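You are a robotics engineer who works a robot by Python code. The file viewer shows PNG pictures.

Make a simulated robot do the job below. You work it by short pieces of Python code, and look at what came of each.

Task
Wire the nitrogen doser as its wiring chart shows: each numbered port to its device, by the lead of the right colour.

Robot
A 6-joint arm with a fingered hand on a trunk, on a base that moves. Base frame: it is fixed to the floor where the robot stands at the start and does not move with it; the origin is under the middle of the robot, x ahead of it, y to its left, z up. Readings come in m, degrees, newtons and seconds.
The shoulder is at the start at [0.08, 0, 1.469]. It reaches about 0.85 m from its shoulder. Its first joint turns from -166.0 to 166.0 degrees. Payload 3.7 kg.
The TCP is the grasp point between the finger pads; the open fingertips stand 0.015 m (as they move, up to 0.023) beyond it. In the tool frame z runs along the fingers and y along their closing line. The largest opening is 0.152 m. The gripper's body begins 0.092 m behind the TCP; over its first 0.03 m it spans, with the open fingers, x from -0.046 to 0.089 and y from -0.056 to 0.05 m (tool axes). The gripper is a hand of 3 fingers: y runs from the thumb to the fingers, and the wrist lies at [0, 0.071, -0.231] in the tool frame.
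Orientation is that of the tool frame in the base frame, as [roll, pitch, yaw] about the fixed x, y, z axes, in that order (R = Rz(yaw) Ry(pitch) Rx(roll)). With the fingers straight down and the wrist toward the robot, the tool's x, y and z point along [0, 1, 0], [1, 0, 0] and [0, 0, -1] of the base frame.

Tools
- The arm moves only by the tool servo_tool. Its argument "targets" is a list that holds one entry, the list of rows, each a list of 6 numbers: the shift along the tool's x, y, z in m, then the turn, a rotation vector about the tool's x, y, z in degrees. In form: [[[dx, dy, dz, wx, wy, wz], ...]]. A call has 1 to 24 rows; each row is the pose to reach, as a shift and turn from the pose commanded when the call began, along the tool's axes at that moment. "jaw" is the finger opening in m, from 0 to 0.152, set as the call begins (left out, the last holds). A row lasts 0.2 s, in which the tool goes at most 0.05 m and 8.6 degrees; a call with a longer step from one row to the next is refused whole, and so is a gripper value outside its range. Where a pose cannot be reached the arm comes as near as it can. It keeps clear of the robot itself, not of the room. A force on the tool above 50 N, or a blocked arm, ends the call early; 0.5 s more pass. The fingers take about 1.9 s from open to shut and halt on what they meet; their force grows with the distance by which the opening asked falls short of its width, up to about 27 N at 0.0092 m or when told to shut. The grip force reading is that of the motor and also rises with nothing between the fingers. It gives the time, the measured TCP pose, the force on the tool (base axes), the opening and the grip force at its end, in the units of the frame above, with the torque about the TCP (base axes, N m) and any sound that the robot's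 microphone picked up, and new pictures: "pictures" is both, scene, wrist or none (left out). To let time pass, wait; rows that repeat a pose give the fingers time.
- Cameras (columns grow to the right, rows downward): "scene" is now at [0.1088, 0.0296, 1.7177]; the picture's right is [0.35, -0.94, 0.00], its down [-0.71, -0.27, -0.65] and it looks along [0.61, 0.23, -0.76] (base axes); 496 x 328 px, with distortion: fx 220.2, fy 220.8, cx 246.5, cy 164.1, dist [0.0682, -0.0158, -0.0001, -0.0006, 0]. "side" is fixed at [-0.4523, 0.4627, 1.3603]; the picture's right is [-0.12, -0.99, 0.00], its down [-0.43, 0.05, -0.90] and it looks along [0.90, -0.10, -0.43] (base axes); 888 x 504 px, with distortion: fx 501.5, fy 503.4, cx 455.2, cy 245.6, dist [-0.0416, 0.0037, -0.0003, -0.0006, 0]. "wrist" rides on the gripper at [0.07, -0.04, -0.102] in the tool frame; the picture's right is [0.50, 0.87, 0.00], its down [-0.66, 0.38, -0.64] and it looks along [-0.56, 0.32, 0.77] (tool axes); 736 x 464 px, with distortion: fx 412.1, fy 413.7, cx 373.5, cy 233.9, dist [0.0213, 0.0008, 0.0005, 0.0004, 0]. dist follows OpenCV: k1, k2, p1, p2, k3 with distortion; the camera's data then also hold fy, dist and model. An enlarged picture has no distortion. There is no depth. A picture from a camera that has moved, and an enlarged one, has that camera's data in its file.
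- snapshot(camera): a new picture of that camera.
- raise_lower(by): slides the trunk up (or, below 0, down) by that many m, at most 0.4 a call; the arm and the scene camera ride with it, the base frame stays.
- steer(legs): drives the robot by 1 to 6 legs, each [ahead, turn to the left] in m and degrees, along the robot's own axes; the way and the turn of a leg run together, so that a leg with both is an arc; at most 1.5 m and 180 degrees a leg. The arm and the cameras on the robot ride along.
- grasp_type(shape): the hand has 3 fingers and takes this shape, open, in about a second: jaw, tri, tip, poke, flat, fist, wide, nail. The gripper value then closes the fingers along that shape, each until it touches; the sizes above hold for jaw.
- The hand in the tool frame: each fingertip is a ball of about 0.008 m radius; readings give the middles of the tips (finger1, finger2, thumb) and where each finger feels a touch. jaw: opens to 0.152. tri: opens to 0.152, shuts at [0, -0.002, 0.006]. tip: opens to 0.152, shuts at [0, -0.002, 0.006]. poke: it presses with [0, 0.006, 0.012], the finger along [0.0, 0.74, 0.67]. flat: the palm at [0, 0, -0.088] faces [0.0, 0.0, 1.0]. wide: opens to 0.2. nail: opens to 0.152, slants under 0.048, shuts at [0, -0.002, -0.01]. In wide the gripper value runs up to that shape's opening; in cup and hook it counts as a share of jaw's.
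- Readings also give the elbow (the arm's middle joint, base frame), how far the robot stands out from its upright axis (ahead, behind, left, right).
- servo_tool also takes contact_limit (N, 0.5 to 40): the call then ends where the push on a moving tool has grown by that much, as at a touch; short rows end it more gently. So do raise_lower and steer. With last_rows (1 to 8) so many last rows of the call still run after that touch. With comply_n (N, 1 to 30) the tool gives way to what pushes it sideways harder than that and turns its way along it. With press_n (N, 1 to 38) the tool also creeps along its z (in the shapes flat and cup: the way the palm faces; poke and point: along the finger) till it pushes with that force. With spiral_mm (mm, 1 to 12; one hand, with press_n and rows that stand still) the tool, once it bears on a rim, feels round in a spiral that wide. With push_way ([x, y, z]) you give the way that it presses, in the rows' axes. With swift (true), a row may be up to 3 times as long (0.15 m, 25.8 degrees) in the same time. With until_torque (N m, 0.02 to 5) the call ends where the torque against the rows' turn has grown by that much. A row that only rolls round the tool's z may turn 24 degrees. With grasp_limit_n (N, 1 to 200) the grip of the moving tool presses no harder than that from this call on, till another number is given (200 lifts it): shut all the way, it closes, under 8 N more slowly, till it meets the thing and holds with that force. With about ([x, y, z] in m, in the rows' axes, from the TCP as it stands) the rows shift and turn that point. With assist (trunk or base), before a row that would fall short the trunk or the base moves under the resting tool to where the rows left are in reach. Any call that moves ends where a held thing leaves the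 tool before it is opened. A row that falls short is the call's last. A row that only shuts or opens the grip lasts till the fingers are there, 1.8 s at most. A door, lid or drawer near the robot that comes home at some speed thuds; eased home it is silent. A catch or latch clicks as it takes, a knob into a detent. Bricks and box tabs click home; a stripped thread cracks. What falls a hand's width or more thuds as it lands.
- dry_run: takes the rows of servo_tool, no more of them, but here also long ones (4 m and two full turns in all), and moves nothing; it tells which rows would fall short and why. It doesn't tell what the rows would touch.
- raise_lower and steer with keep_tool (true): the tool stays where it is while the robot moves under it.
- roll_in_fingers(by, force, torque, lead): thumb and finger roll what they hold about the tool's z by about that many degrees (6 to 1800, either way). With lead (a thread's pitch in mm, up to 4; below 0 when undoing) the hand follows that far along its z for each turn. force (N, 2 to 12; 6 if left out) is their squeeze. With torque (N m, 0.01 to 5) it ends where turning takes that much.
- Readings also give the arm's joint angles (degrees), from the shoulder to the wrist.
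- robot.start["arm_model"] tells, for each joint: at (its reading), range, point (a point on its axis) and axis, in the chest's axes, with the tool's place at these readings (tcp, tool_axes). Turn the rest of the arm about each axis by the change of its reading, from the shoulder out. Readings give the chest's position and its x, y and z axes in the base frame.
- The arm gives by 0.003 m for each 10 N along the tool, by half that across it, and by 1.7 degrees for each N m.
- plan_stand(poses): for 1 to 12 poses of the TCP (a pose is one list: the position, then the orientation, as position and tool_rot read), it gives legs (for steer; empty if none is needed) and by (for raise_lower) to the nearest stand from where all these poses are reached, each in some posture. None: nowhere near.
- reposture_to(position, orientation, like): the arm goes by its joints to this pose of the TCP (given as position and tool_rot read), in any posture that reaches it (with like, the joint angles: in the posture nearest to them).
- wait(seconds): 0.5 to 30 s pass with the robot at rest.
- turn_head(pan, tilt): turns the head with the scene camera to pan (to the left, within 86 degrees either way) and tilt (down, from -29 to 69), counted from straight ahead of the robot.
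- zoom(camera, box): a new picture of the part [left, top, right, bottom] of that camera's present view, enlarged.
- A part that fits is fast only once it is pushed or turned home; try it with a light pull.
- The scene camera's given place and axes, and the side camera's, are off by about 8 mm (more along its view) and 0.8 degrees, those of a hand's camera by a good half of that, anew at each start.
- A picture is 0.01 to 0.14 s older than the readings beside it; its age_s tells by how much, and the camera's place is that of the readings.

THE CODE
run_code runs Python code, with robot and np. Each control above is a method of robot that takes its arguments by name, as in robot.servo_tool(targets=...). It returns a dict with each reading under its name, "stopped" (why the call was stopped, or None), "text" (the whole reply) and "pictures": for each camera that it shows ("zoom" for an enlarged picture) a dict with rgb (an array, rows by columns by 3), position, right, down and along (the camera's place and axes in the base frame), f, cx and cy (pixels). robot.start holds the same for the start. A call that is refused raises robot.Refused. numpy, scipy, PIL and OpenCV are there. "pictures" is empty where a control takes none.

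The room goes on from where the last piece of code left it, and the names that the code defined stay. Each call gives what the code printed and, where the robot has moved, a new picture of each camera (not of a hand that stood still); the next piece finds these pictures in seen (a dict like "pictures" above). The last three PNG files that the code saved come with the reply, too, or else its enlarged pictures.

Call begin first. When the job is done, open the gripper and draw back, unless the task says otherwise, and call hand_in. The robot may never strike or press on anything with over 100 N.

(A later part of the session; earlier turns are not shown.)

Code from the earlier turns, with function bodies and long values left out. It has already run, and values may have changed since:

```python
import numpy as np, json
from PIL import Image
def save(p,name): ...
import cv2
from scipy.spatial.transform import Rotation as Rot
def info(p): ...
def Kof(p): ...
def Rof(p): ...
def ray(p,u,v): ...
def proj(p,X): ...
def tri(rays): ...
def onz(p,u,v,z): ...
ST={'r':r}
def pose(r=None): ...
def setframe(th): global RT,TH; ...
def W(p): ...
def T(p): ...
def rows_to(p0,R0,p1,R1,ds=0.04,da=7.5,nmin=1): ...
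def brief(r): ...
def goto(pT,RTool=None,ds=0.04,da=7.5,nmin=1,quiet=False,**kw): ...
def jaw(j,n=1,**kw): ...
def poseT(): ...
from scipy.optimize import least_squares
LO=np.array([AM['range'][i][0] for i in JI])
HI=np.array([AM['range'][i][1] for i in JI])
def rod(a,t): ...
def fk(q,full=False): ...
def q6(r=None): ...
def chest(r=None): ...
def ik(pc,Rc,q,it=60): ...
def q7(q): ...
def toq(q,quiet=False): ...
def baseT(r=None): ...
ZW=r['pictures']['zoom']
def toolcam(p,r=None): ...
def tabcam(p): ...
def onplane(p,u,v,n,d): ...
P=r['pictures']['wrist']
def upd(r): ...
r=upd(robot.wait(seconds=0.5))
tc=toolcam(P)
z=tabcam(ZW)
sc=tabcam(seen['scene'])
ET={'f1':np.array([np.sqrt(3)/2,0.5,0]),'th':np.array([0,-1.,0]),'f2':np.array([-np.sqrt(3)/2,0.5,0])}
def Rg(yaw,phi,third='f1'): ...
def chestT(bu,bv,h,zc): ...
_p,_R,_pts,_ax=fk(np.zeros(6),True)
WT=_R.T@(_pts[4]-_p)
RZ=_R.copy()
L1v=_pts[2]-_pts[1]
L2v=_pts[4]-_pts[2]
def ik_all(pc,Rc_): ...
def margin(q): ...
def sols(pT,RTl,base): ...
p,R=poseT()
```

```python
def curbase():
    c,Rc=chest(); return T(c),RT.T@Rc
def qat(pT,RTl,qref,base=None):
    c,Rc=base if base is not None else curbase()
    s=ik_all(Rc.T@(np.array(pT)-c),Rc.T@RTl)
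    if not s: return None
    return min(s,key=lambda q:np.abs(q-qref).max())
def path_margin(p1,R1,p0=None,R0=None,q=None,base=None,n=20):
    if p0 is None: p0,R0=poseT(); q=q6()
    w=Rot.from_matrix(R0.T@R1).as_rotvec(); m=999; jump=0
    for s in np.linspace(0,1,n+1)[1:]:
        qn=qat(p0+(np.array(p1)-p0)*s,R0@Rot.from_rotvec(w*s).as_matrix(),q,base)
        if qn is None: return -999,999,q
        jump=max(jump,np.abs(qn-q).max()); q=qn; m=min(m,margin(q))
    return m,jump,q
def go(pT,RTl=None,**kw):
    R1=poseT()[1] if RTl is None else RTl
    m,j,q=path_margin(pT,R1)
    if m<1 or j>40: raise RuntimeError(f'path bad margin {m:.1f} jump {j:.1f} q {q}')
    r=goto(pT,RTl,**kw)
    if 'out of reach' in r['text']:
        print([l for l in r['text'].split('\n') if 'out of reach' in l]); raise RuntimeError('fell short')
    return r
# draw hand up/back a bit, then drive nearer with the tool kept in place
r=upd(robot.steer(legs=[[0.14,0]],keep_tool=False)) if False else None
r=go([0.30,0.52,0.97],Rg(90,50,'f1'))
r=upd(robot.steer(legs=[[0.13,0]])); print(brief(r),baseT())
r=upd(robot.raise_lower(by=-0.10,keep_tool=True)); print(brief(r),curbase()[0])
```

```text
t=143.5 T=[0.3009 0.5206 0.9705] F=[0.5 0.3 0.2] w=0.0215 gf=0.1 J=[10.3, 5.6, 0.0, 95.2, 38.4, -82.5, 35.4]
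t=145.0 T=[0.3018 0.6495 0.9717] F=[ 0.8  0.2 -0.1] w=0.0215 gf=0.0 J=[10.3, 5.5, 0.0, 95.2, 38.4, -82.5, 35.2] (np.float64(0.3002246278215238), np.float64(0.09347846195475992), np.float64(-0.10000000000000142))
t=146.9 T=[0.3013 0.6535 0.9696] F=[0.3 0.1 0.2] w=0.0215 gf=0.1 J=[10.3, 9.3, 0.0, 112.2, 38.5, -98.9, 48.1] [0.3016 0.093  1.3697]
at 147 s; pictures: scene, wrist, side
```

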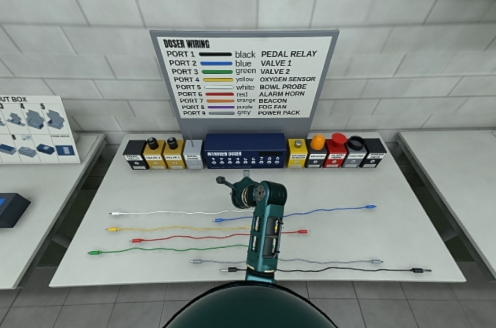

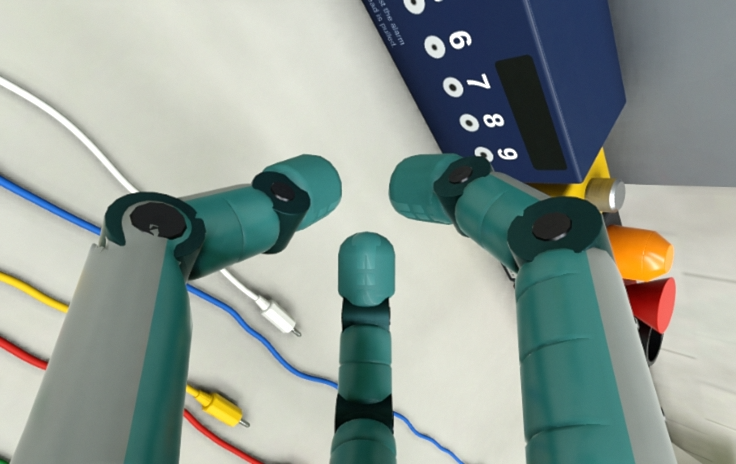

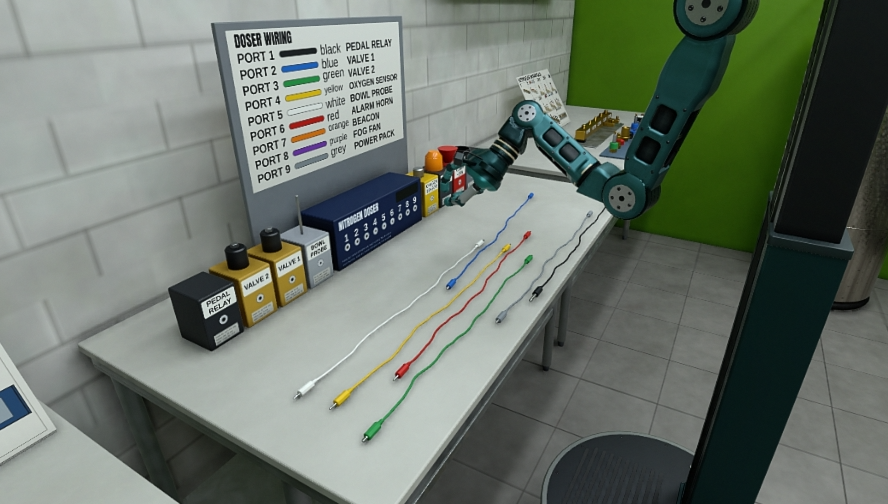

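```python
def look(cam='wrist'):
    r=upd(robot.servo_tool(targets=[[[0,0,0,0,0,0]]],pictures=cam))
    return r
r=jaw(0.152)
views=[]
def Rz(a): return rod(np.array([0,0,1.]),np.radians(a))
def rec():
    r=look(); p=r['pictures']['wrist']; views.append({'pic':p,'pose':poseT(),'q':q6()})
    print(info(toolcam(p))['position'],end=' ')
plan=[([0.28,0.70,0.96],Rg(130,45,'f1')),([0.22,0.72,0.95],Rg(110,50,'f1')),([0.15,0.72,0.95],Rg(90,50,'f1')),([0.35,0.70,0.97],Rg(150,40,'f1')),
([0.30,0.70,0.96],Rg(90,35,'f2')),([0.22,0.72,0.95],Rg(70,30,'f2')),([0.38,0.72,0.95],Rg(100,30,'f2'))]
for p,R in plan:
    print(path_margin(p,R))
    try: go(p,R); rec()
    except RuntimeError as e: print(e)
def sheet(ims,cols=3,scale=1.0,name='a.png'):
    ims=[np.asarray(i).astype(np.uint8) for i in ims]
    h=max(i.shape[0] for i in ims); w=max(i.shape[1] for i in ims)
    rows=(len(ims)+cols-1)//cols; big=np.zeros((rows*h,cols*w,3),np.uint8)
    for k,i in enumerate(ims): big[(k//cols)*h:(k//cols)*h+i.shape[0],(k%cols)*w:(k%cols)*w+i.shape[1]]=i
    im=Image.fromarray(big)
    if scale!=1: im=im.resize((int(big.shape[1]*scale),int(big.shape[0]*scale)),Image.LANCZOS)
    im.save(name)
sheet([v['pic']['rgb'] for v in views],3,0.7)
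```

```text
(-3.9998314100212298, np.float64(2.6366254590075187), array([  13.6438,   32.8667,   74.7816,   41.7382, -118.9998,    9.5511]))
path bad margin -4.0 jump 2.6 q [  13.6438   32.8667   74.7816   41.7382 -118.9998    9.5511]
(16.175713398889854, np.float64(1.5815510904030248), array([  3.6015,  23.1438,  86.6413,  41.9826, -97.7121,  31.2341]))
t=150.1 T=[0.2211 0.7198 0.9518] F=[-0.9 -0.3  0.1] w=0.1519 gf=0.0 J=[3.7, 23.1, 0.0, 86.8, 42.2, -97.7, 31.4]
[ 0.0698 -0.0404 -0.1032] (18.06857590354032, np.float64(1.6061305157271661), array([-13.1819,  19.6166,  92.3527,  27.7197, -79.4309,  60.4615]))
t=151.5 T=[0.1477 0.72   0.9493] F=[-0.4 -0.3 -0.9] w=0.1519 gf=0.0 J=[-13.5, 19.6, 0.0, 92.1, 27.3, -79.2, 60.4]
[ 0.0689 -0.039  -0.1032] (-10.366060632732655, np.float64(6.129470583741039), array([  19.3091,   50.7726,   44.1435,   24.6526, -124.6583,  -23.0521]))
path bad margin -10.4 jump 6.1 q [  19.3091   50.7726   44.1435   24.6526 -124.6583  -23.0521]
(-1.7603860026689517, np.float64(6.487234560286396), array([  -8.6676,   25.6902,   92.0666,  -37.1394, -107.2266,  -55.5187]))
path bad margin -1.8 jump 6.5 q [  -8.6676   25.6902   92.0666  -37.1394 -107.2266  -55.5187]
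(-4.370364104053621, np.float64(4.766810172274887), array([ -19.2428,   41.6795,   62.0975,  -34.1083, -117.2307,  -24.1135]))
path bad margin -4.4 jump 4.8 q [ -19.2428   41.6795   62.0975  -34.1083 -117.2307  -24.1135]
(0.9842785407743122, np.float64(7.387922607053838), array([  3.9344,  29.8399,  84.3687, -31.2068, -96.9519, -73.6205]))
path bad margin 1.0 jump 7.4 q [  3.9344  29.8399  84.3687 -31.2068 -96.9519 -73.6205]
at 152 s; pictures: scene, wrist, side, a.png
```

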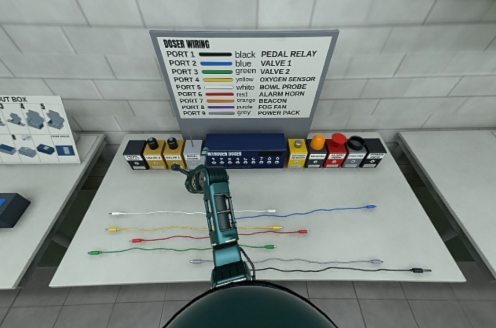

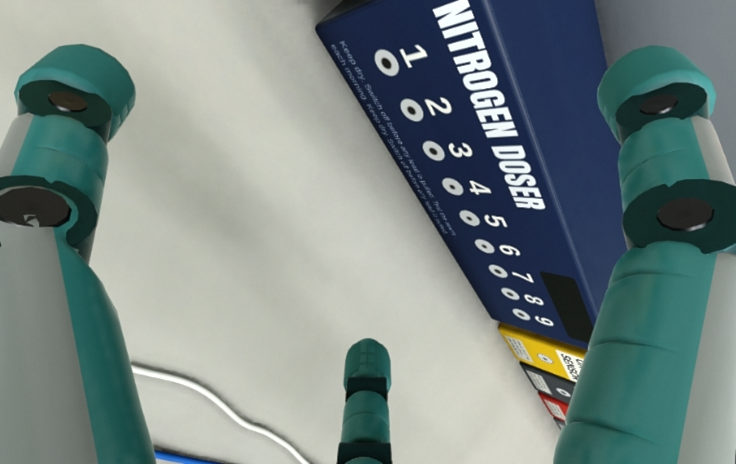

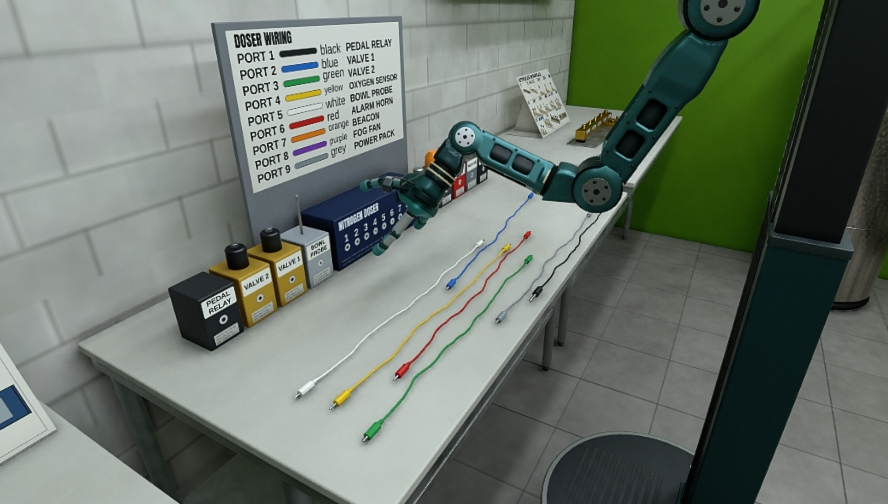

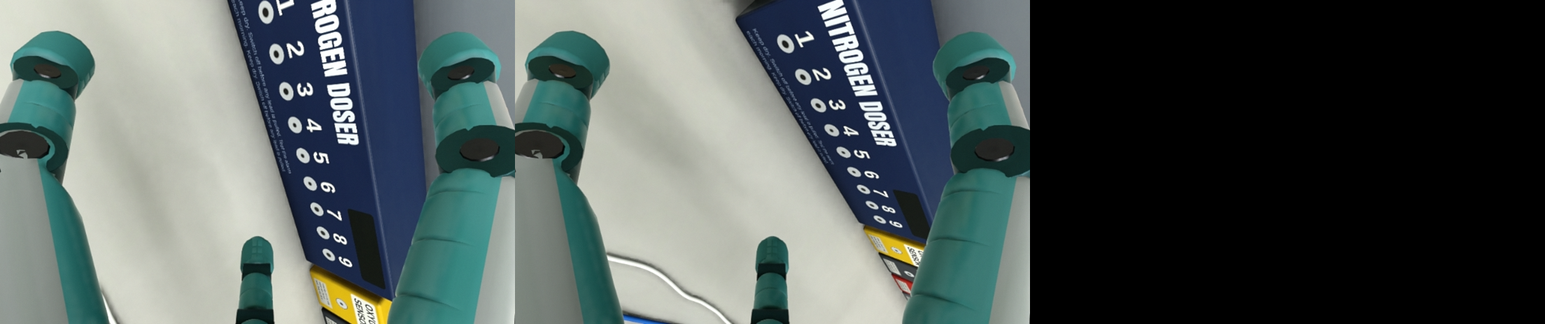

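```python
go([0.25,0.68,0.97],Rg(90,50,'f1'))
r=upd(robot.raise_lower(by=0.10,keep_tool=True)); print(brief(r),curbase()[0])
plan=[([0.28,0.70,0.96],Rg(130,45,'f1')),([0.33,0.66,0.95],Rg(140,45,'f1')),([0.30,0.68,0.95],Rg(110,30,'f1')),
([0.30,0.70,0.96],Rg(90,35,'f2')),([0.22,0.70,0.95],Rg(70,35,'f2')),([0.38,0.72,0.95],Rg(100,30,'f2')),([0.30,0.74,0.93],Rg(90,25,'f2'))]
for p,R in plan:
    try: go(p,R); rec()
    except RuntimeError as e: print(e)
sheet([v['pic']['rgb'] for v in views],3,0.7)
```

```text
t=152.8 T=[0.2499 0.6796 0.9709] F=[ 1.2 -0.5 -0.3] w=0.1519 gf=0.1 J=[1.5, 12.5, 0.0, 107.6, 35.1, -93.3, 53.1]
t=154.8 T=[0.2501 0.6799 0.9705] F=[-0.4  0.3  0.6] w=0.1519 gf=0.1 J=[1.4, 9.2, 0.0, 91.0, 35.8, -76.8, 41.8] [0.3014 0.0932 1.4658]
t=156.3 T=[0.2801 0.6992 0.9605] F=[-0.8 -0.4 -0.1] w=0.1519 gf=0.0 J=[13.6, 32.6, 0.0, 54.6, 36.8, -103.0, -4.1]
[ 0.0692 -0.0416 -0.1021] t=157.6 T=[0.3295 0.6594 0.9484] F=[ 0.2 -0.2  0.9] w=0.1519 gf=0.1 J=[21.2, 34.5, 0.0, 48.4, 30.5, -109.3, -22.1]
[ 0.0674 -0.0404 -0.1023] t=159.4 T=[0.2999 0.678  0.9478] F=[ 0.2 -0.4 -1. ] w=0.1519 gf=0.1 J=[10.4, 28.3, 0.0, 66.0, 33.3, -105.2, 25.9]
[ 0.0686 -0.0401 -0.1027] t=162.8 T=[0.3001 0.7011 0.9604] F=[-0.3  0.3 -0.2] w=0.1519 gf=0.1 J=[-8.8, 22.9, 0.0, 75.7, -35.4, -91.7, -43.9]
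[ 0.0707 -0.0411 -0.1024] t=164.1 T=[0.2184 0.6987 0.9518] F=[ 0.2  0.  -1.2] w=0.1519 gf=0.1 J=[-21.6, 34.3, 0.0, 53.9, -33.1, -101.9, -10.8]
[ 0.0697 -0.042  -0.1004] t=166.0 T=[0.3811 0.7185 0.9481] F=[-0.4 -0.   0. ] w=0.1519 gf=0.1 J=[4.1, 27.7, 0.0, 67.2, -31.7, -80.5, -63.7]
[ 0.0678 -0.0417 -0.1037] t=167.5 T=[0.2982 0.7432 0.9309] F=[0.3 0.5 0.6] w=0.1519 gf=0.0 J=[-7.5, 42.6, 0.0, 36.6, -34.2, -83.2, -39.6]
[ 0.0693 -0.0397 -0.1017]
at 168 s; pictures: scene, wrist, side, a.png
```

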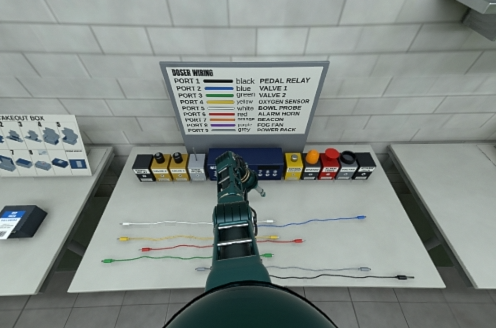

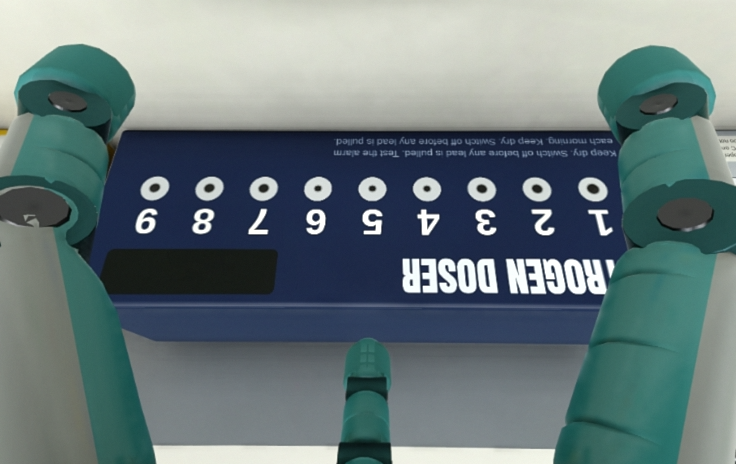

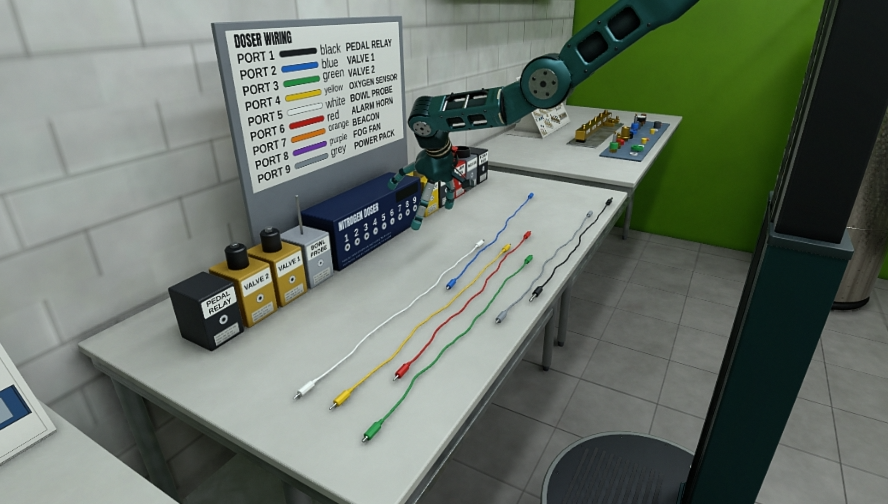

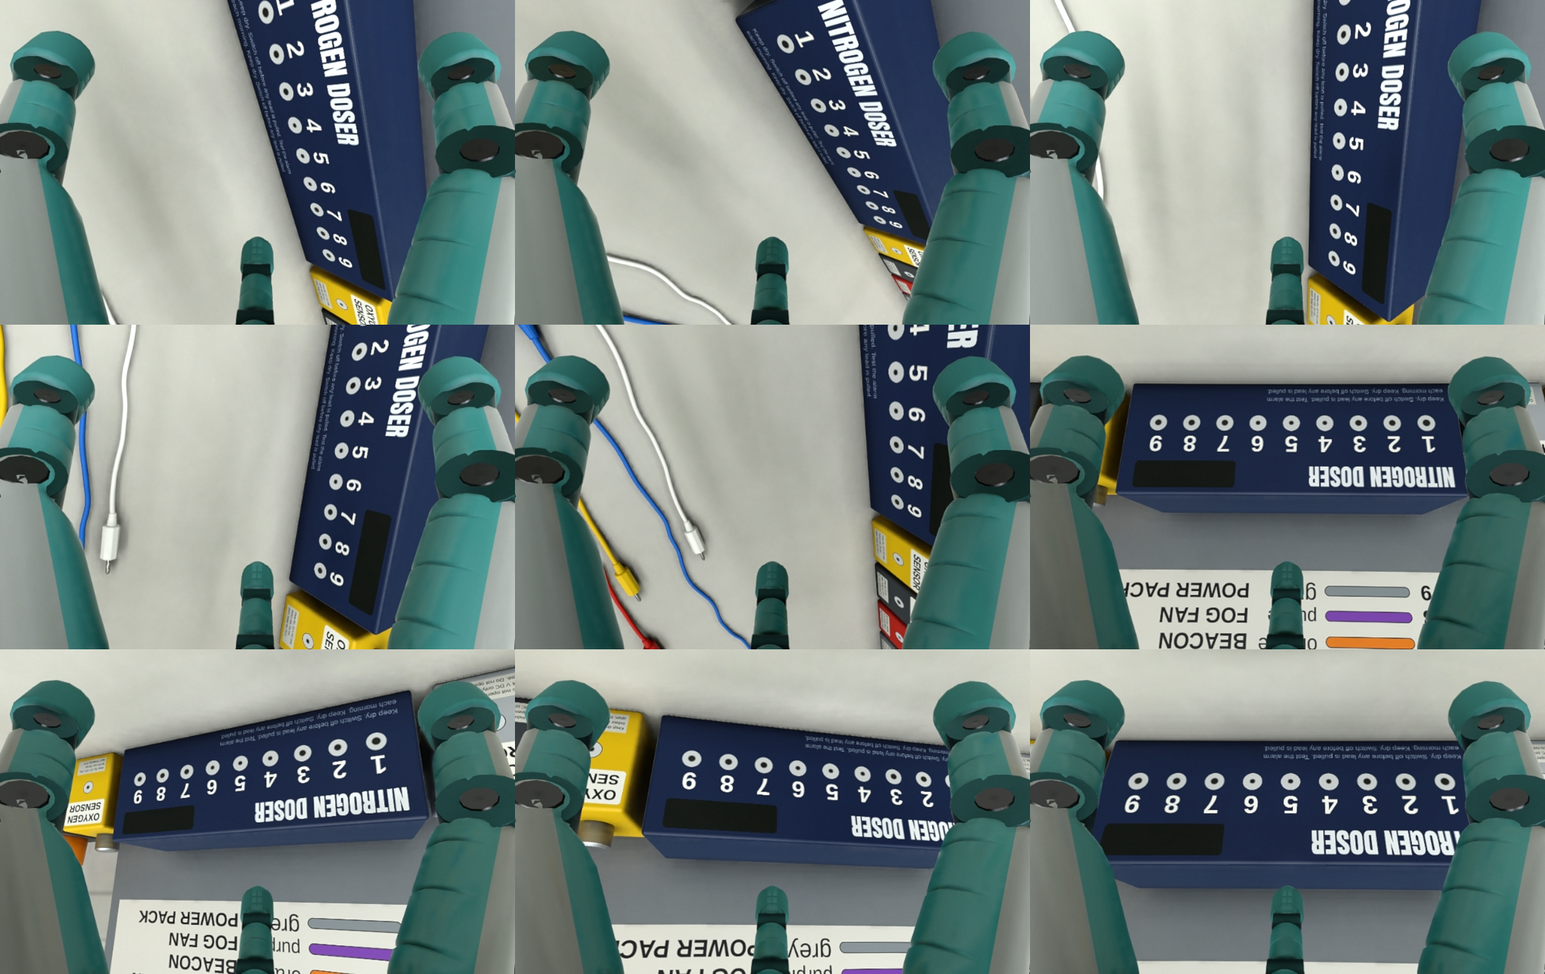

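```python
def rings(rgb,thr=130,amin=60,amax=3000):
    g=np.asarray(rgb).astype(np.float32).min(2); s=4
    G=cv2.resize(g,None,fx=s,fy=s,interpolation=cv2.INTER_CUBIC)
    cs,hi=cv2.findContours((G>thr).astype(np.uint8),cv2.RETR_CCOMP,cv2.CHAIN_APPROX_NONE); out=[]
    for c,h in zip(cs,hi[0]):
        if h[3]!=-1 or len(c)<20: continue
        A=cv2.contourArea(c)/s/s
        if not amin<A<amax: continue
        (x,y),(a,b),an=cv2.fitEllipse(c)
        if abs(A*s*s/(np.pi*a*b/4)-1)>0.02: continue
        if cv2.arcLength(c,True)>1.12*np.pi*np.sqrt((a*a+b*b)/2): continue
        out.append(((x+.5)/s-.5,(y+.5)/s-.5,a/s,b/s))
    return np.array(out)
ports0=np.array([[0.157+0.037*k,0.852,0.852] for k in range(9)])
for v in views:
    rg=rings(v['pic']['rgb']); pr=proj(tabcam(v['pic']),ports0); v['rg']=rg
    print(len(rg)); print(np.round(rg[np.argsort(rg[:,0]+rg[:,1])][:,:2]).T); print(np.round(pr).T)
```

```text
12
[[380. 395. 467. 409. 421. 488. 433. 443. 453. 461. 470. 488.]
 [ 17.  77.  34. 130. 178. 148. 222. 262. 299. 333. 364. 435.]]
[[386. 401. 415. 428. 439. 450. 459. 468. 477.]
 [ 12.  75. 131. 182. 227. 269. 307. 342. 375.]]
10
[[386. 411. 433. 452. 469. 484. 498. 510. 521. 545.]
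 [ 62. 110. 150. 186. 218. 246. 271. 293. 314. 358.]]
[[394. 420. 442. 461. 478. 493. 506. 518. 529.]
 [ 58. 108. 151. 188. 221. 250. 276. 300. 321.]]
9
[[448. 446. 443. 516. 441. 439. 437. 436. 434.]
 [ 49. 103. 153. 122. 201. 246. 289. 330. 369.]]
[[457. 454. 451. 448. 446. 444. 442. 440. 438.]
 [-15.  46. 103. 156. 206. 253. 298. 341. 382.]]
10
[[513. 504. 496. 488. 578. 480. 472. 464. 457. 440.]
 [ 38.  87. 134. 180. 102. 224. 267. 310. 351. 452.]]
[[530. 520. 511. 502. 493. 485. 477. 469. 461.]
 [-19.  35.  86. 135. 184. 230. 276. 321. 364.]]
8
[[544. 545. 545. 546. 546. 547. 548. 549.]
 [ 67. 123. 171. 214. 253. 335. 396. 447.]]
[[ 559.  557.  555.  554.  554.  553.  553.  553.  553.]
 [-280. -166.  -72.    6.   72.  130.  180.  224.  264.]]
16
[[183. 231. 278. 325. 373. 421. 469. 517. 284. 216. 452. 283. 566. 401. 402. 403.]
 [139. 140. 140. 140. 140. 140. 140. 140. 379. 451. 217. 415. 140. 384. 416. 456.]]
[[570. 519. 468. 418. 368. 318. 267. 217. 166.]
 [138. 139. 139. 139. 139. 139. 139. 139. 138.]]
16
[[126. 200. 232. 267. 303. 343. 386. 432. 482. 537. 316. 264. 508. 316. 420. 422.]
 [197. 185. 180. 175. 169. 162. 156. 148. 140. 131. 386. 447. 220. 418. 394. 426.]]
[[542. 484. 431. 383. 338. 296. 257. 221. 187.]
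 [131. 140. 149. 157. 164. 171. 177. 183. 188.]]
11
[[135. 252. 305. 355. 404. 451. 496. 540. 319. 583. 444.]
 [208. 156. 161. 165. 170. 174. 178. 182. 426. 185. 430.]]
[[632. 588. 544. 497. 449. 400. 348. 294. 237.]
 [186. 182. 178. 174. 170. 165. 161. 156. 151.]]
11
[[154. 209. 263. 318. 372. 427. 481. 537. 466. 592. 575.]
 [188. 188. 188. 188. 189. 189. 189. 189. 276. 189. 276.]]
[[598. 540. 481. 423. 366. 308. 250. 191. 133.]
 [187. 187. 187. 187. 187. 187. 187. 186. 186.]]
at 168 s; pictures: none, as the robot has not moved
```

```python
CT=np.array([0.07,-0.04,-0.102])
_cs=[toolcam_ for toolcam_ in []]
def camtool(v):
    p,R=v['pose']; c=tabcam(v['pic']); return R.T@(c['position']-p),R.T@Rof(c)
CR=Rot.from_matrix([camtool(v)[1] for v in views]).mean().as_matrix(); print(CR, np.mean([camtool(v)[0] for v in views],0), np.std([camtool(v)[0] for v in views],0))
print([np.degrees(Rot.from_matrix(CR.T@camtool(v)[1]).magnitude()).round(2) for v in views])
ports0=np.array([[0.159+0.035*k,0.852,0.852] for k in range(9)])
def mkcam(pic,p,R,x):
    q=dict(pic); Rc=R@CR@Rot.from_rotvec(x[3:6]).as_matrix(); q['position']=p+R@(CT+x[:3])
    q['right'],q['down'],q['along']=Rc.T; return q
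def avgpose(v):
    p,R=v['pose']; c=tabcam(v['pic']); R2=Rof(c)@CR.T
    Rm=Rot.from_matrix([R,R2]).mean().as_matrix()
    return (p+c['position']-Rm@CT)/2,Rm
def assoc(x,ports,tol):
    for v in views:
        pr=proj(mkcam(v['pic'],*avgpose(v),x),ports); v['obs']=[]
        for k in range(9):
            d=np.linalg.norm(v['rg'][:,:2]-pr[k],axis=1); i=d.argmin()
            if d[i]<tol: v['obs'].append((k,v['rg'][i,:2]))
def mkports(y): return np.array([[y[0]+y[3]*k,y[1]+y[4]*k,y[2]] for k in range(9)])
def res(z):
    x=z[:6]; P=mkports(z[6:11]); out=[x[:3]/0.005,x[3:]/np.radians(0.5)]
    for i,v in enumerate(views):
        e=z[11+6*i:17+6*i]; p,R=avgpose(v)
        c=mkcam(v['pic'],p+e[:3],R@Rot.from_rotvec(e[3:]).as_matrix(),x)
        out+= [e[:3]/0.0005,e[3:]/np.radians(0.07)]
        if v['obs']: out.append(((proj(c,P[[k for k,_ in v['obs']]])-np.array([u for _,u in v['obs']]))/0.3).ravel())
    return np.concatenate(out)
z=np.r_[np.zeros(6),0.159,0.852,0.852,0.035,0,np.zeros(6*len(views))]
for tol in (16,6):
    assoc(z[:6],mkports(z[6:11]),tol); print([len(v['obs']) for v in views])
    s=least_squares(res,z,loss='soft_l1',x_scale=0.001); z=s.x
    print(s.cost,z[:3],np.degrees(z[3:6]),z[6:11])
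cov=np.linalg.inv(s.jac.T@s.jac); print(np.sqrt(np.diag(cov))[:11]*1000)
print(z[11:].reshape(-1,6)*[1000,1000,1000,57.3,57.3,57.3])
XC=z[:6].copy(); PORTS=mkports(z[6:11]); print(PORTS)
```

```text
[[ 0.4997 -0.6634 -0.5569]
 [ 0.8662  0.3826  0.3214]
 [-0.0001 -0.643   0.7658]] [ 0.069  -0.0407 -0.1024] [0.001  0.0009 0.0009]
[np.float64(0.11), np.float64(0.17), np.float64(0.14), np.float64(0.2), np.float64(0.12), np.float64(0.15), np.float64(0.14), np.float64(0.16), np.float64(0.07)]
[9, 9, 8, 8, 5, 9, 9, 8, 9]
6.8878817692213135 [ 0.0058  0.0016 -0.0015] [-0.041  -0.3357 -0.3042] [0.1554 0.853  0.849  0.0358 0.0002]
[9, 9, 8, 8, 5, 9, 9, 8, 9]
6.887881769220676 [ 0.0058  0.0016 -0.0015] [-0.041  -0.3357 -0.3042] [0.1554 0.853  0.849  0.0358 0.0002]
[0.9523 0.6924 1.5679 2.1736 2.3015 1.407  0.5373 0.7639 0.73   0.1504 0.0953]
[[-0.4106  0.1099 -0.3191  0.0279  0.003  -0.0264]
 [ 0.1032  0.16   -0.0431  0.0062  0.0073  0.0095]
 [-0.0164 -0.521  -0.1931  0.0134 -0.0077  0.0229]
 [ 0.0628 -0.0321 -0.1915  0.0127 -0.0125 -0.0009]
 [ 0.2416  0.3375  0.9037 -0.0466  0.0132  0.0064]
 [-0.4257  0.0286 -0.0096 -0.0087  0.0042 -0.0175]
 [ 0.0715  0.312   0.1707 -0.0071 -0.0238 -0.0122]
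 [ 0.0418 -0.2363  0.2175 -0.0008 -0.0007 -0.0129]
 [ 0.1742 -0.2537 -0.1214  0.0044  0.0104  0.0336]]
[[0.1554 0.853  0.849 ]
 [0.1912 0.8532 0.849 ]
 [0.227  0.8535 0.849 ]
 [0.2628 0.8537 0.849 ]
 [0.2986 0.8539 0.849 ]
 [0.3344 0.8541 0.849 ]
 [0.3702 0.8543 0.849 ]
 [0.406  0.8545 0.849 ]
 [0.4418 0.8548 0.849 ]]
at 168 s; pictures: none, as the robot has not moved
```

```python
def wcam(r=None,pic=None):
    """calibrated wrist (or wrist-zoom) camera in the table frame"""
    r=r or ST['r']; pic=pic or r['pictures']['wrist']
    p,R=pose(r); v={'pose':(T(p),RT.T@R),'pic':pic}
    return mkcam(pic,*avgpose(v),XC)
def tcam(pic):
    return mkcam(pic,np.zeros(3),np.eye(3),XC)
def tipsT(r=None):
    r=r or ST['r']; p,R=pose(r); return np.array([T(p+R@np.array(f)) for f in r['fingertips']])
go([0.30,0.68,0.95],Rg(90,35,'f2'))
r=jaw(0.03,n=3); print(r['fingertips'])
go([0.32,0.68,0.95],Rg(80,45,'f1'))
go([0.35,0.70,0.90],Rg(0,50,'f1'))
r=jaw(0.03,n=3); print(r['fingertips'],tipsT())
r=go([0.35,0.70,0.85]); 
r=go([0.35,0.70,0.805],ds=0.002,contact_limit=2); print(r['text']); print(tipsT())
```

```text
t=168.8 T=[0.2992 0.6825 0.9486] F=[ 1.2 -0.1  0. ] w=0.1519 gf=0.0 J=[-9.1, 19.3, 0.0, 78.8, -35.3, -91.5, -43.5]
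[[0.0202, 0.0124, 0.006], [-0.0211, 0.0113, 0.0058], [0.0001, -0.0224, 0.0064]]
t=176.0 T=[0.3224 0.6794 0.9502] F=[-0.2  0.2 -0.3] w=0.0311 gf=0.0 J=[8.6, 11.0, 0.0, 86.5, 34.5, -77.1, 45.9]
Traceback (most recent call last):
  File "code25", line 13, in <module>
    go([0.35,0.70,0.90],Rg(0,50,'f1'))
    ~~^^^^^^^^^^^^^^^^^^^^^^^^^^^^^^^^
  File "code20", line 19, in go
    if m<1 or j>40: raise RuntimeError(f'path bad margin {m:.1f} jump {j:.1f} q {q}')
                    ^^^^^^^^^^^^^^^^^^^^^^^^^^^^^^^^^^^^^^^^^^^^^^^^^^^^^^^^^^^^^^^^^
RuntimeError: path bad margin -999.0 jump 999.0 q [-12.5909  34.7236  34.4835 -39.1215 -41.1733 162.6614]
at 176 s; pictures: scene, wrist, side
```

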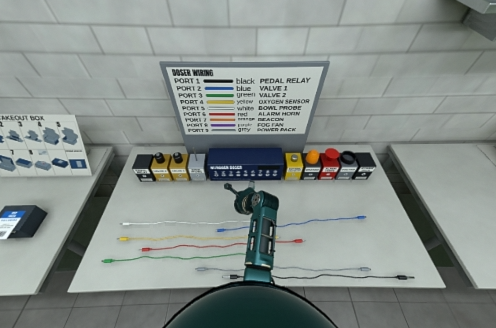

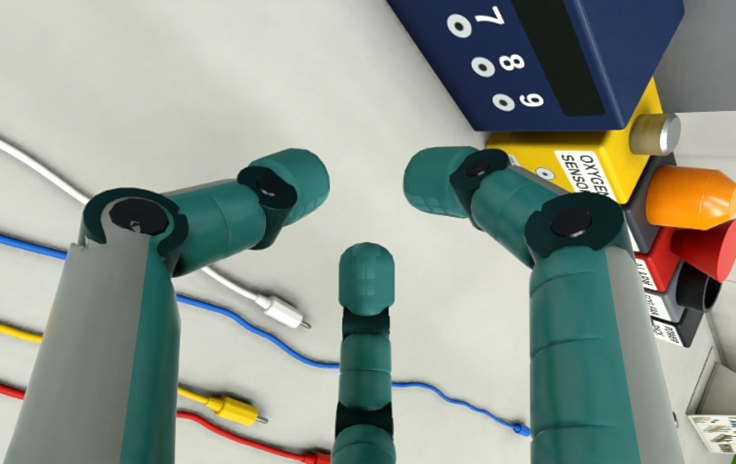

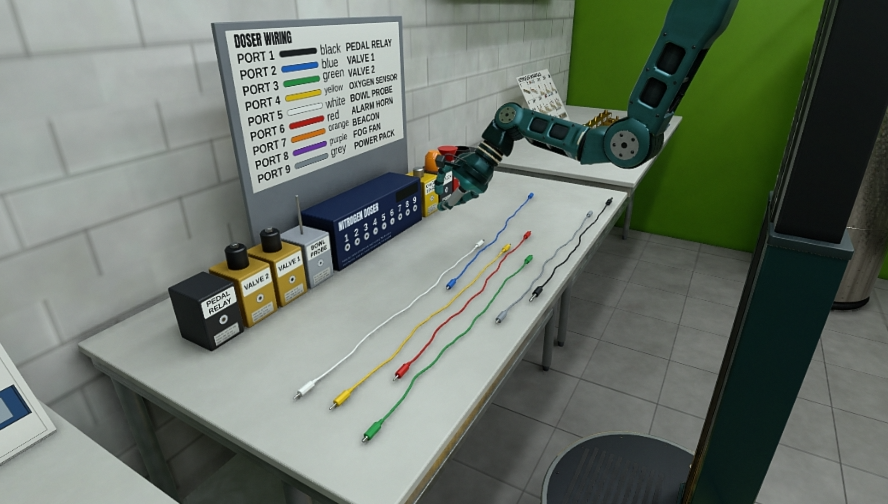

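```python
def best_sol(pT,RTl,base):
    s=[q for q in sols(pT,RTl,base)]
    if not s: return None
    return max(s,key=margin)
def elbowz(q,zc): return fk(q,True)[2][2][2]+zc
def scan(poses,bu=None,bv=None,h=None,zs=(1.15,1.2,1.25,1.3,1.35,1.4,1.45)):
    u,v,hh=baseT(); bu=u if bu is None else bu; bv=v if bv is None else bv; h=hh if h is None else h
    for zc in zs:
        s=''
        for p,R in poses:
            q=best_sol(p,R,(bu,bv,h,zc))
            s+= ' |   none      ' if q is None else f' | m{margin(q):4.0f} e{elbowz(q,zc):.2f} {q.round(0).astype(int)}'
        print(zc,s)
scan([([0.40,0.62,0.815],Rg(0,50)),([0.30,0.83,0.855],Rg(90,50)),([0.30,0.72,0.815],Rg(90,50))])
```

```text
1.15  | m  20 e0.85 [ -8  23 107 -27 -95 132] | m  19 e0.93 [  7  44  76  37 -96  50] | m  11 e0.85 [   9   24  105   39 -104   54]
1.2  | m  28 e0.89 [ -8  19 101 -27 -87 136] | m  26 e0.97 [  7  41  71  37 -89  45] | m  19 e0.89 [  9  20  99  38 -96  48]
1.25  | m  31 e0.93 [ -8  17  94 -28 -78 141] | m  33 e1.01 [  7  39  63  37 -82  39] | m  27 e0.94 [  9  18  91  37 -88  42]
1.3  | m  26 e0.98 [ -8  16  84 -29 -69 146] | m  42 e1.06 [  7  39  52  39 -73  32] | m  35 e0.98 [  9  17  82  38 -80  35]
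1.35  | m  20 e1.03 [ -8  16  73 -32 -59 152] | m  31 e1.13 [  7  43  33  43 -62  21] | m  44 e1.04 [  9  18  70  40 -71  28]
1.4  | m  11 e1.09 [ -8  19  57 -37 -48 161] |   none       | m  52 e1.09 [  9  21  54  44 -62  19]
1.45  | m  21 e1.17 [ -8  28  28 127  34   2] |   none       |   none
at 176 s; pictures: none, as the robot has not moved
```

```python
def trunk(zc):
    d=zc-curbase()[0][2]
    if abs(d)>0.008:
        r=upd(robot.raise_lower(by=float(d),keep_tool=True)); 
        if r['stopped']: print('trunk',r['stopped'])
trunk(1.33)
go([0.35,0.70,0.90],Rg(0,50,'f1'))
r=jaw(0.03,n=3); print(r['fingertips'],tipsT())
r=go([0.35,0.70,0.845]); 
r=go([0.35,0.70,0.805],ds=0.002,contact_limit=2); print(r['text']); print(tipsT())
```

```text
t=181.4 T=[0.3493 0.7    0.9004] F=[-0.1 -0.2  0.3] w=0.0311 gf=0.1 J=[-13.2, 32.9, 0.0, 67.2, -32.1, -71.4, 150.3]
[[0.0202, 0.0124, 0.006], [-0.0211, 0.0113, 0.0058], [0.0001, -0.0224, 0.0064]] [[0.3692 0.6994 0.9146]
 [0.3458 0.6798 0.8868]
 [0.3473 0.7196 0.8876]]
t=183.2 T=[0.3504 0.6993 0.8449] F=[ 0.3  0.4 -0.1] w=0.0311 gf=0.0 J=[-13.1, 33.7, 0.0, 53.6, -35.1, -60.6, 157.9]
t=186.3 T=[0.35   0.6994 0.8233] F=[ 0.3 -0.   0.6] w=0.0305 gf=0.0 J=[-13.1, 35.0, 0.0, 46.5, -37.2, -56.0, 161.9] STOP:stopped in row 13: the force on the tool changed by as much as was asked; the commanded pose now lies on the row's line, as far along as the tool got
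t: 186.3
position: [0.6961, 0.3565, 0.8233]
tool_rot: [148.9, -41.9, 5.7]
contact_force: [0.2, -0.2, 0.6]
moment: [0.01, 0.01, 0.0]
gripper_width: 0.0305
gripper_force: 0.0
shape: jaw
fingertips: [[0.0202, 0.0124, 0.006], [-0.0211, 0.0113, 0.0058], [0.0001, -0.0224, 0.0064]]
touch: [-, -, [-0.0047, -0.0256, 0.0165]]
joint angles: [-13.1, 35.0, 0.0, 46.5, -37.2, -56.0, 161.9]
elbow: [0.4341, 0.1691, 1.0697]
joints allow a turn about the tool's z of: [0.0, -50.0]
trunk travel left (down, up): [-0.691, 0.149]
robot x, y, heading: [0.2974, -0.1023, 53.6]
stands out: [0.704, 0.268, 0.304, 0.304]
chest position: [0.298, -0.1035, 1.3305]
chest axes: [[0.5951, 0.8036, 0.0001], [-0.8036, 0.5951, -0.0001], [-0.0001, 0.0, 1.0]]
head pan, tilt: [-0.1, 50.1]
stopped in row 13: the force on the tool changed by as much as was asked; the commanded pose now lies on the row's line, as far along as the tool got
[[0.3697 0.6987 0.8377]
 [0.3463 0.6791 0.8099]
 [0.3478 0.7189 0.8107]]
at 186 s; pictures: scene, wrist, side
```

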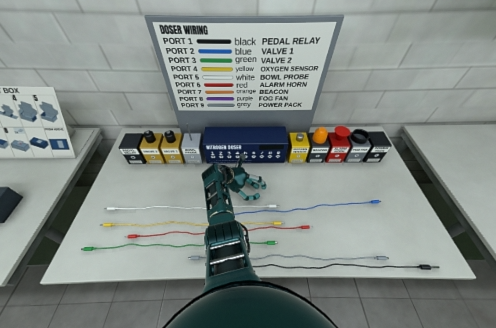

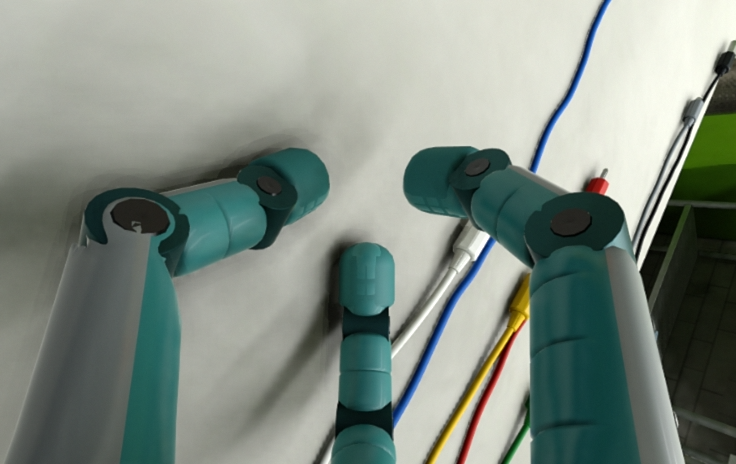

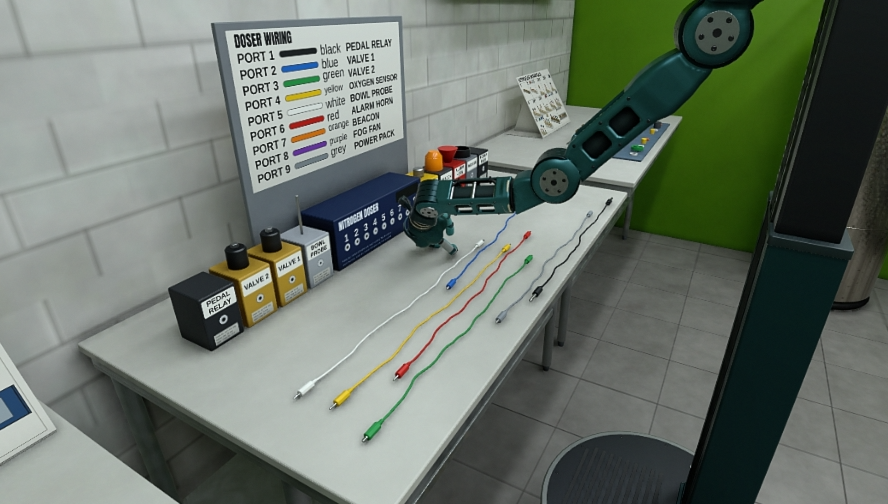

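```python
ZT=0.800
go([0.35,0.70,0.87])
def ortho(c,ctr,half=0.05,z=0.806,res=0.0002,grid=0.01):
    hu,hv=(half,half) if np.isscalar(half) else half
    us=np.arange(ctr[0]-hu,ctr[0]+hu,res); vs=np.arange(ctr[1]+hv,ctr[1]-hv,-res)
    U,V=np.meshgrid(us,vs); X=np.stack([U,V,np.full_like(U,z)],-1).reshape(-1,3)
    Xc=(X-c['position'])@Rof(c); x=Xc[:,0]/Xc[:,2]; y=Xc[:,1]/Xc[:,2]
    d=c.get('dist',None)
    if d is not None:
        r2=x*x+y*y; k=1+d[0]*r2+d[1]*r2*r2
        x,y=x*k+2*d[2]*x*y+d[3]*(r2+2*x*x),y*k+d[2]*(r2+2*y*y)+2*d[3]*x*y
    mx=(c['f']*x+c['cx']).reshape(U.shape).astype(np.float32); my=(c.get('fy',c['f'])*y+c['cy']).reshape(U.shape).astype(np.float32)
    mx[(Xc[:,2]<=0).reshape(U.shape)]=-10
    im=cv2.remap(np.asarray(c['rgb']).astype(np.uint8),mx,my,cv2.INTER_CUBIC)
    if grid:
        ov=im.copy()
        for g in np.arange(np.ceil(us[0]/grid),np.floor(us[-1]/grid)+1)*grid:
            i=int(round((g-us[0])/res)); cv2.line(ov,(i,0),(i,im.shape[0]),(255,0,255),1); cv2.putText(im,f'{g*1000:.0f}',(i+2,12),0,0.4,(200,0,200),1); cv2.putText(ov,f'{g*1000:.0f}',(i+2,12),0,0.4,(200,0,200),1)
        for g in np.arange(np.ceil(vs[-1]/grid),np.floor(vs[0]/grid)+1)*grid:
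            i=int(round((vs[0]-g)/res)); cv2.line(ov,(0,i),(im.shape[1],i),(255,0,255),1); cv2.putText(im,f'{g*1000:.0f}',(2,i-2),0,0.4,(200,0,200),1); cv2.putText(ov,f'{g*1000:.0f}',(2,i-2),0,0.4,(200,0,200),1)
        im=cv2.addWeighted(im,0.75,ov,0.25,0)
    return im
v=views[3]; c=mkcam(v['pic'],*avgpose(v),XC)
print(onz(c,155,312,0.806),onz(c,153,352,0.806))
Image.fromarray(ortho(c,(0.39,0.61),(0.07,0.05))).save('a.png')
```

```text
t=187.2 T=[0.3504 0.7002 0.8697] F=[-0.1 -0.3 -0.4] w=0.0305 gf=0.0 J=[-13.0, 32.9, 0.0, 60.6, -33.1, -65.6, 153.8]
[0.4059 0.6322 0.806 ] [0.4298 0.6332 0.806 ]
at 187 s; pictures: scene, wrist, side, a.png
```

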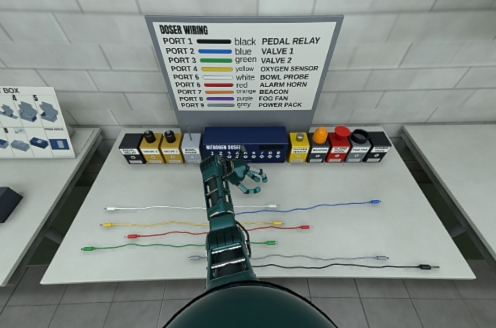

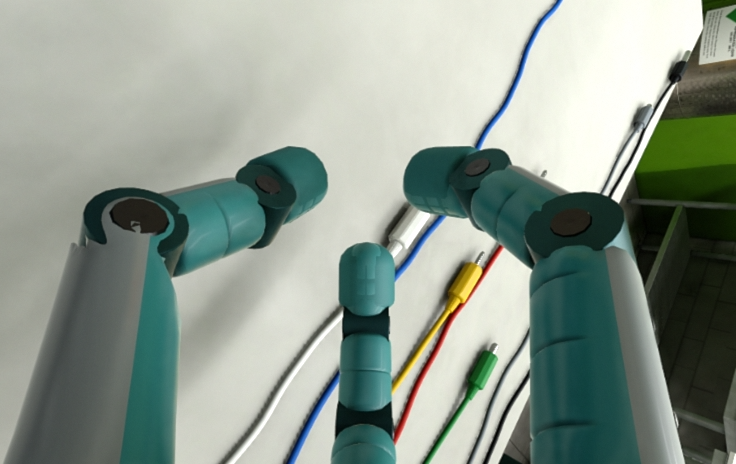

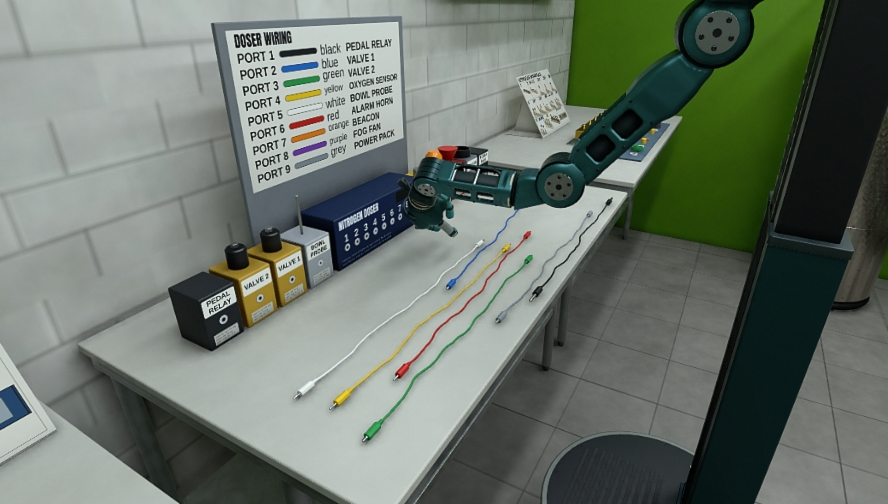

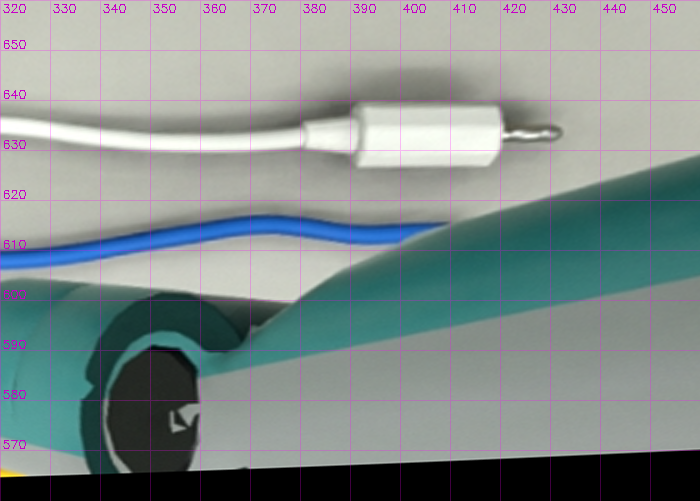

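```python
scan([([0.21,0.595,0.82],Rg(180,50)),([0.21,0.595,0.88],Rg(180,50)),([0.19,0.83,0.865],Rg(90,50))],zs=(1.3,1.35,1.4,1.45,1.48))
go([0.30,0.70,0.93],Rg(45,50)); go([0.25,0.70,0.97],Rg(90,50))
r=go([0.02,0.66,0.98],Rg(90,50))
r=upd(robot.turn_head(pan=-15,tilt=55)); SC=r['pictures']['scene']
c=tabcam(SC); print(info(c))
Image.fromarray(ortho(c,(0.35,0.65),(0.72,0.28),res=0.001,grid=0.1)).save('a.png')
```

```text
1.3  | m  -9 e1.04 [   7   36   52   22 -124  -47] | m -22 e1.04 [   7   35   66   27 -137  -39] | m  47 e1.06 [ -6  39  55  34 -68  45]
1.35  | m   7 e1.12 [   7   42   28   19 -108  -53] | m -12 e1.09 [   7   35   55   22 -127  -45] | m  37 e1.12 [ -6  42  39  38 -57  36]
1.4  |   none       | m   2 e1.16 [   7   39   35   19 -113  -52] |   none      
1.45  |   none       |   none       |   none      
1.48  |   none       |   none       |   none      
t=189.2 T=[0.3001 0.6999 0.9295] F=[-0.8  0.6  0.8] w=0.0305 gf=0.0 J=[-10.3, 16.7, 0.0, 101.1, 0.4, -75.3, 99.8]
t=191.1 T=[0.2509 0.6996 0.9708] F=[-0.2  0.5 -0.8] w=0.0305 gf=0.0 J=[1.4, 18.8, 0.0, 107.8, 35.0, -98.7, 57.0]
t=192.9 T=[0.0191 0.6574 0.9804] F=[-0.1  0.6  0.4] w=0.0305 gf=0.2 J=[-34.0, 23.0, 0.0, 102.8, 14.5, -85.3, 82.8]
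{'position': array([0.322 , 0.1986, 1.5711]), 'right': array([ 0.9648, -0.2628,  0.    ]), 'down': array([-0.2154, -0.7909, -0.5728]), 'along': array([ 0.1506,  0.5526, -0.8197]), 'f': 220.2, 'cx': 246.5, 'cy': 164.1, 'fy': 220.8, 'dist': array([ 0.0682, -0.0158, -0.0001, -0.0006,  0.    ]), 'model': 'radial', 'age_s': 0.031}
at 194 s; pictures: scene, wrist, side, a.png
```

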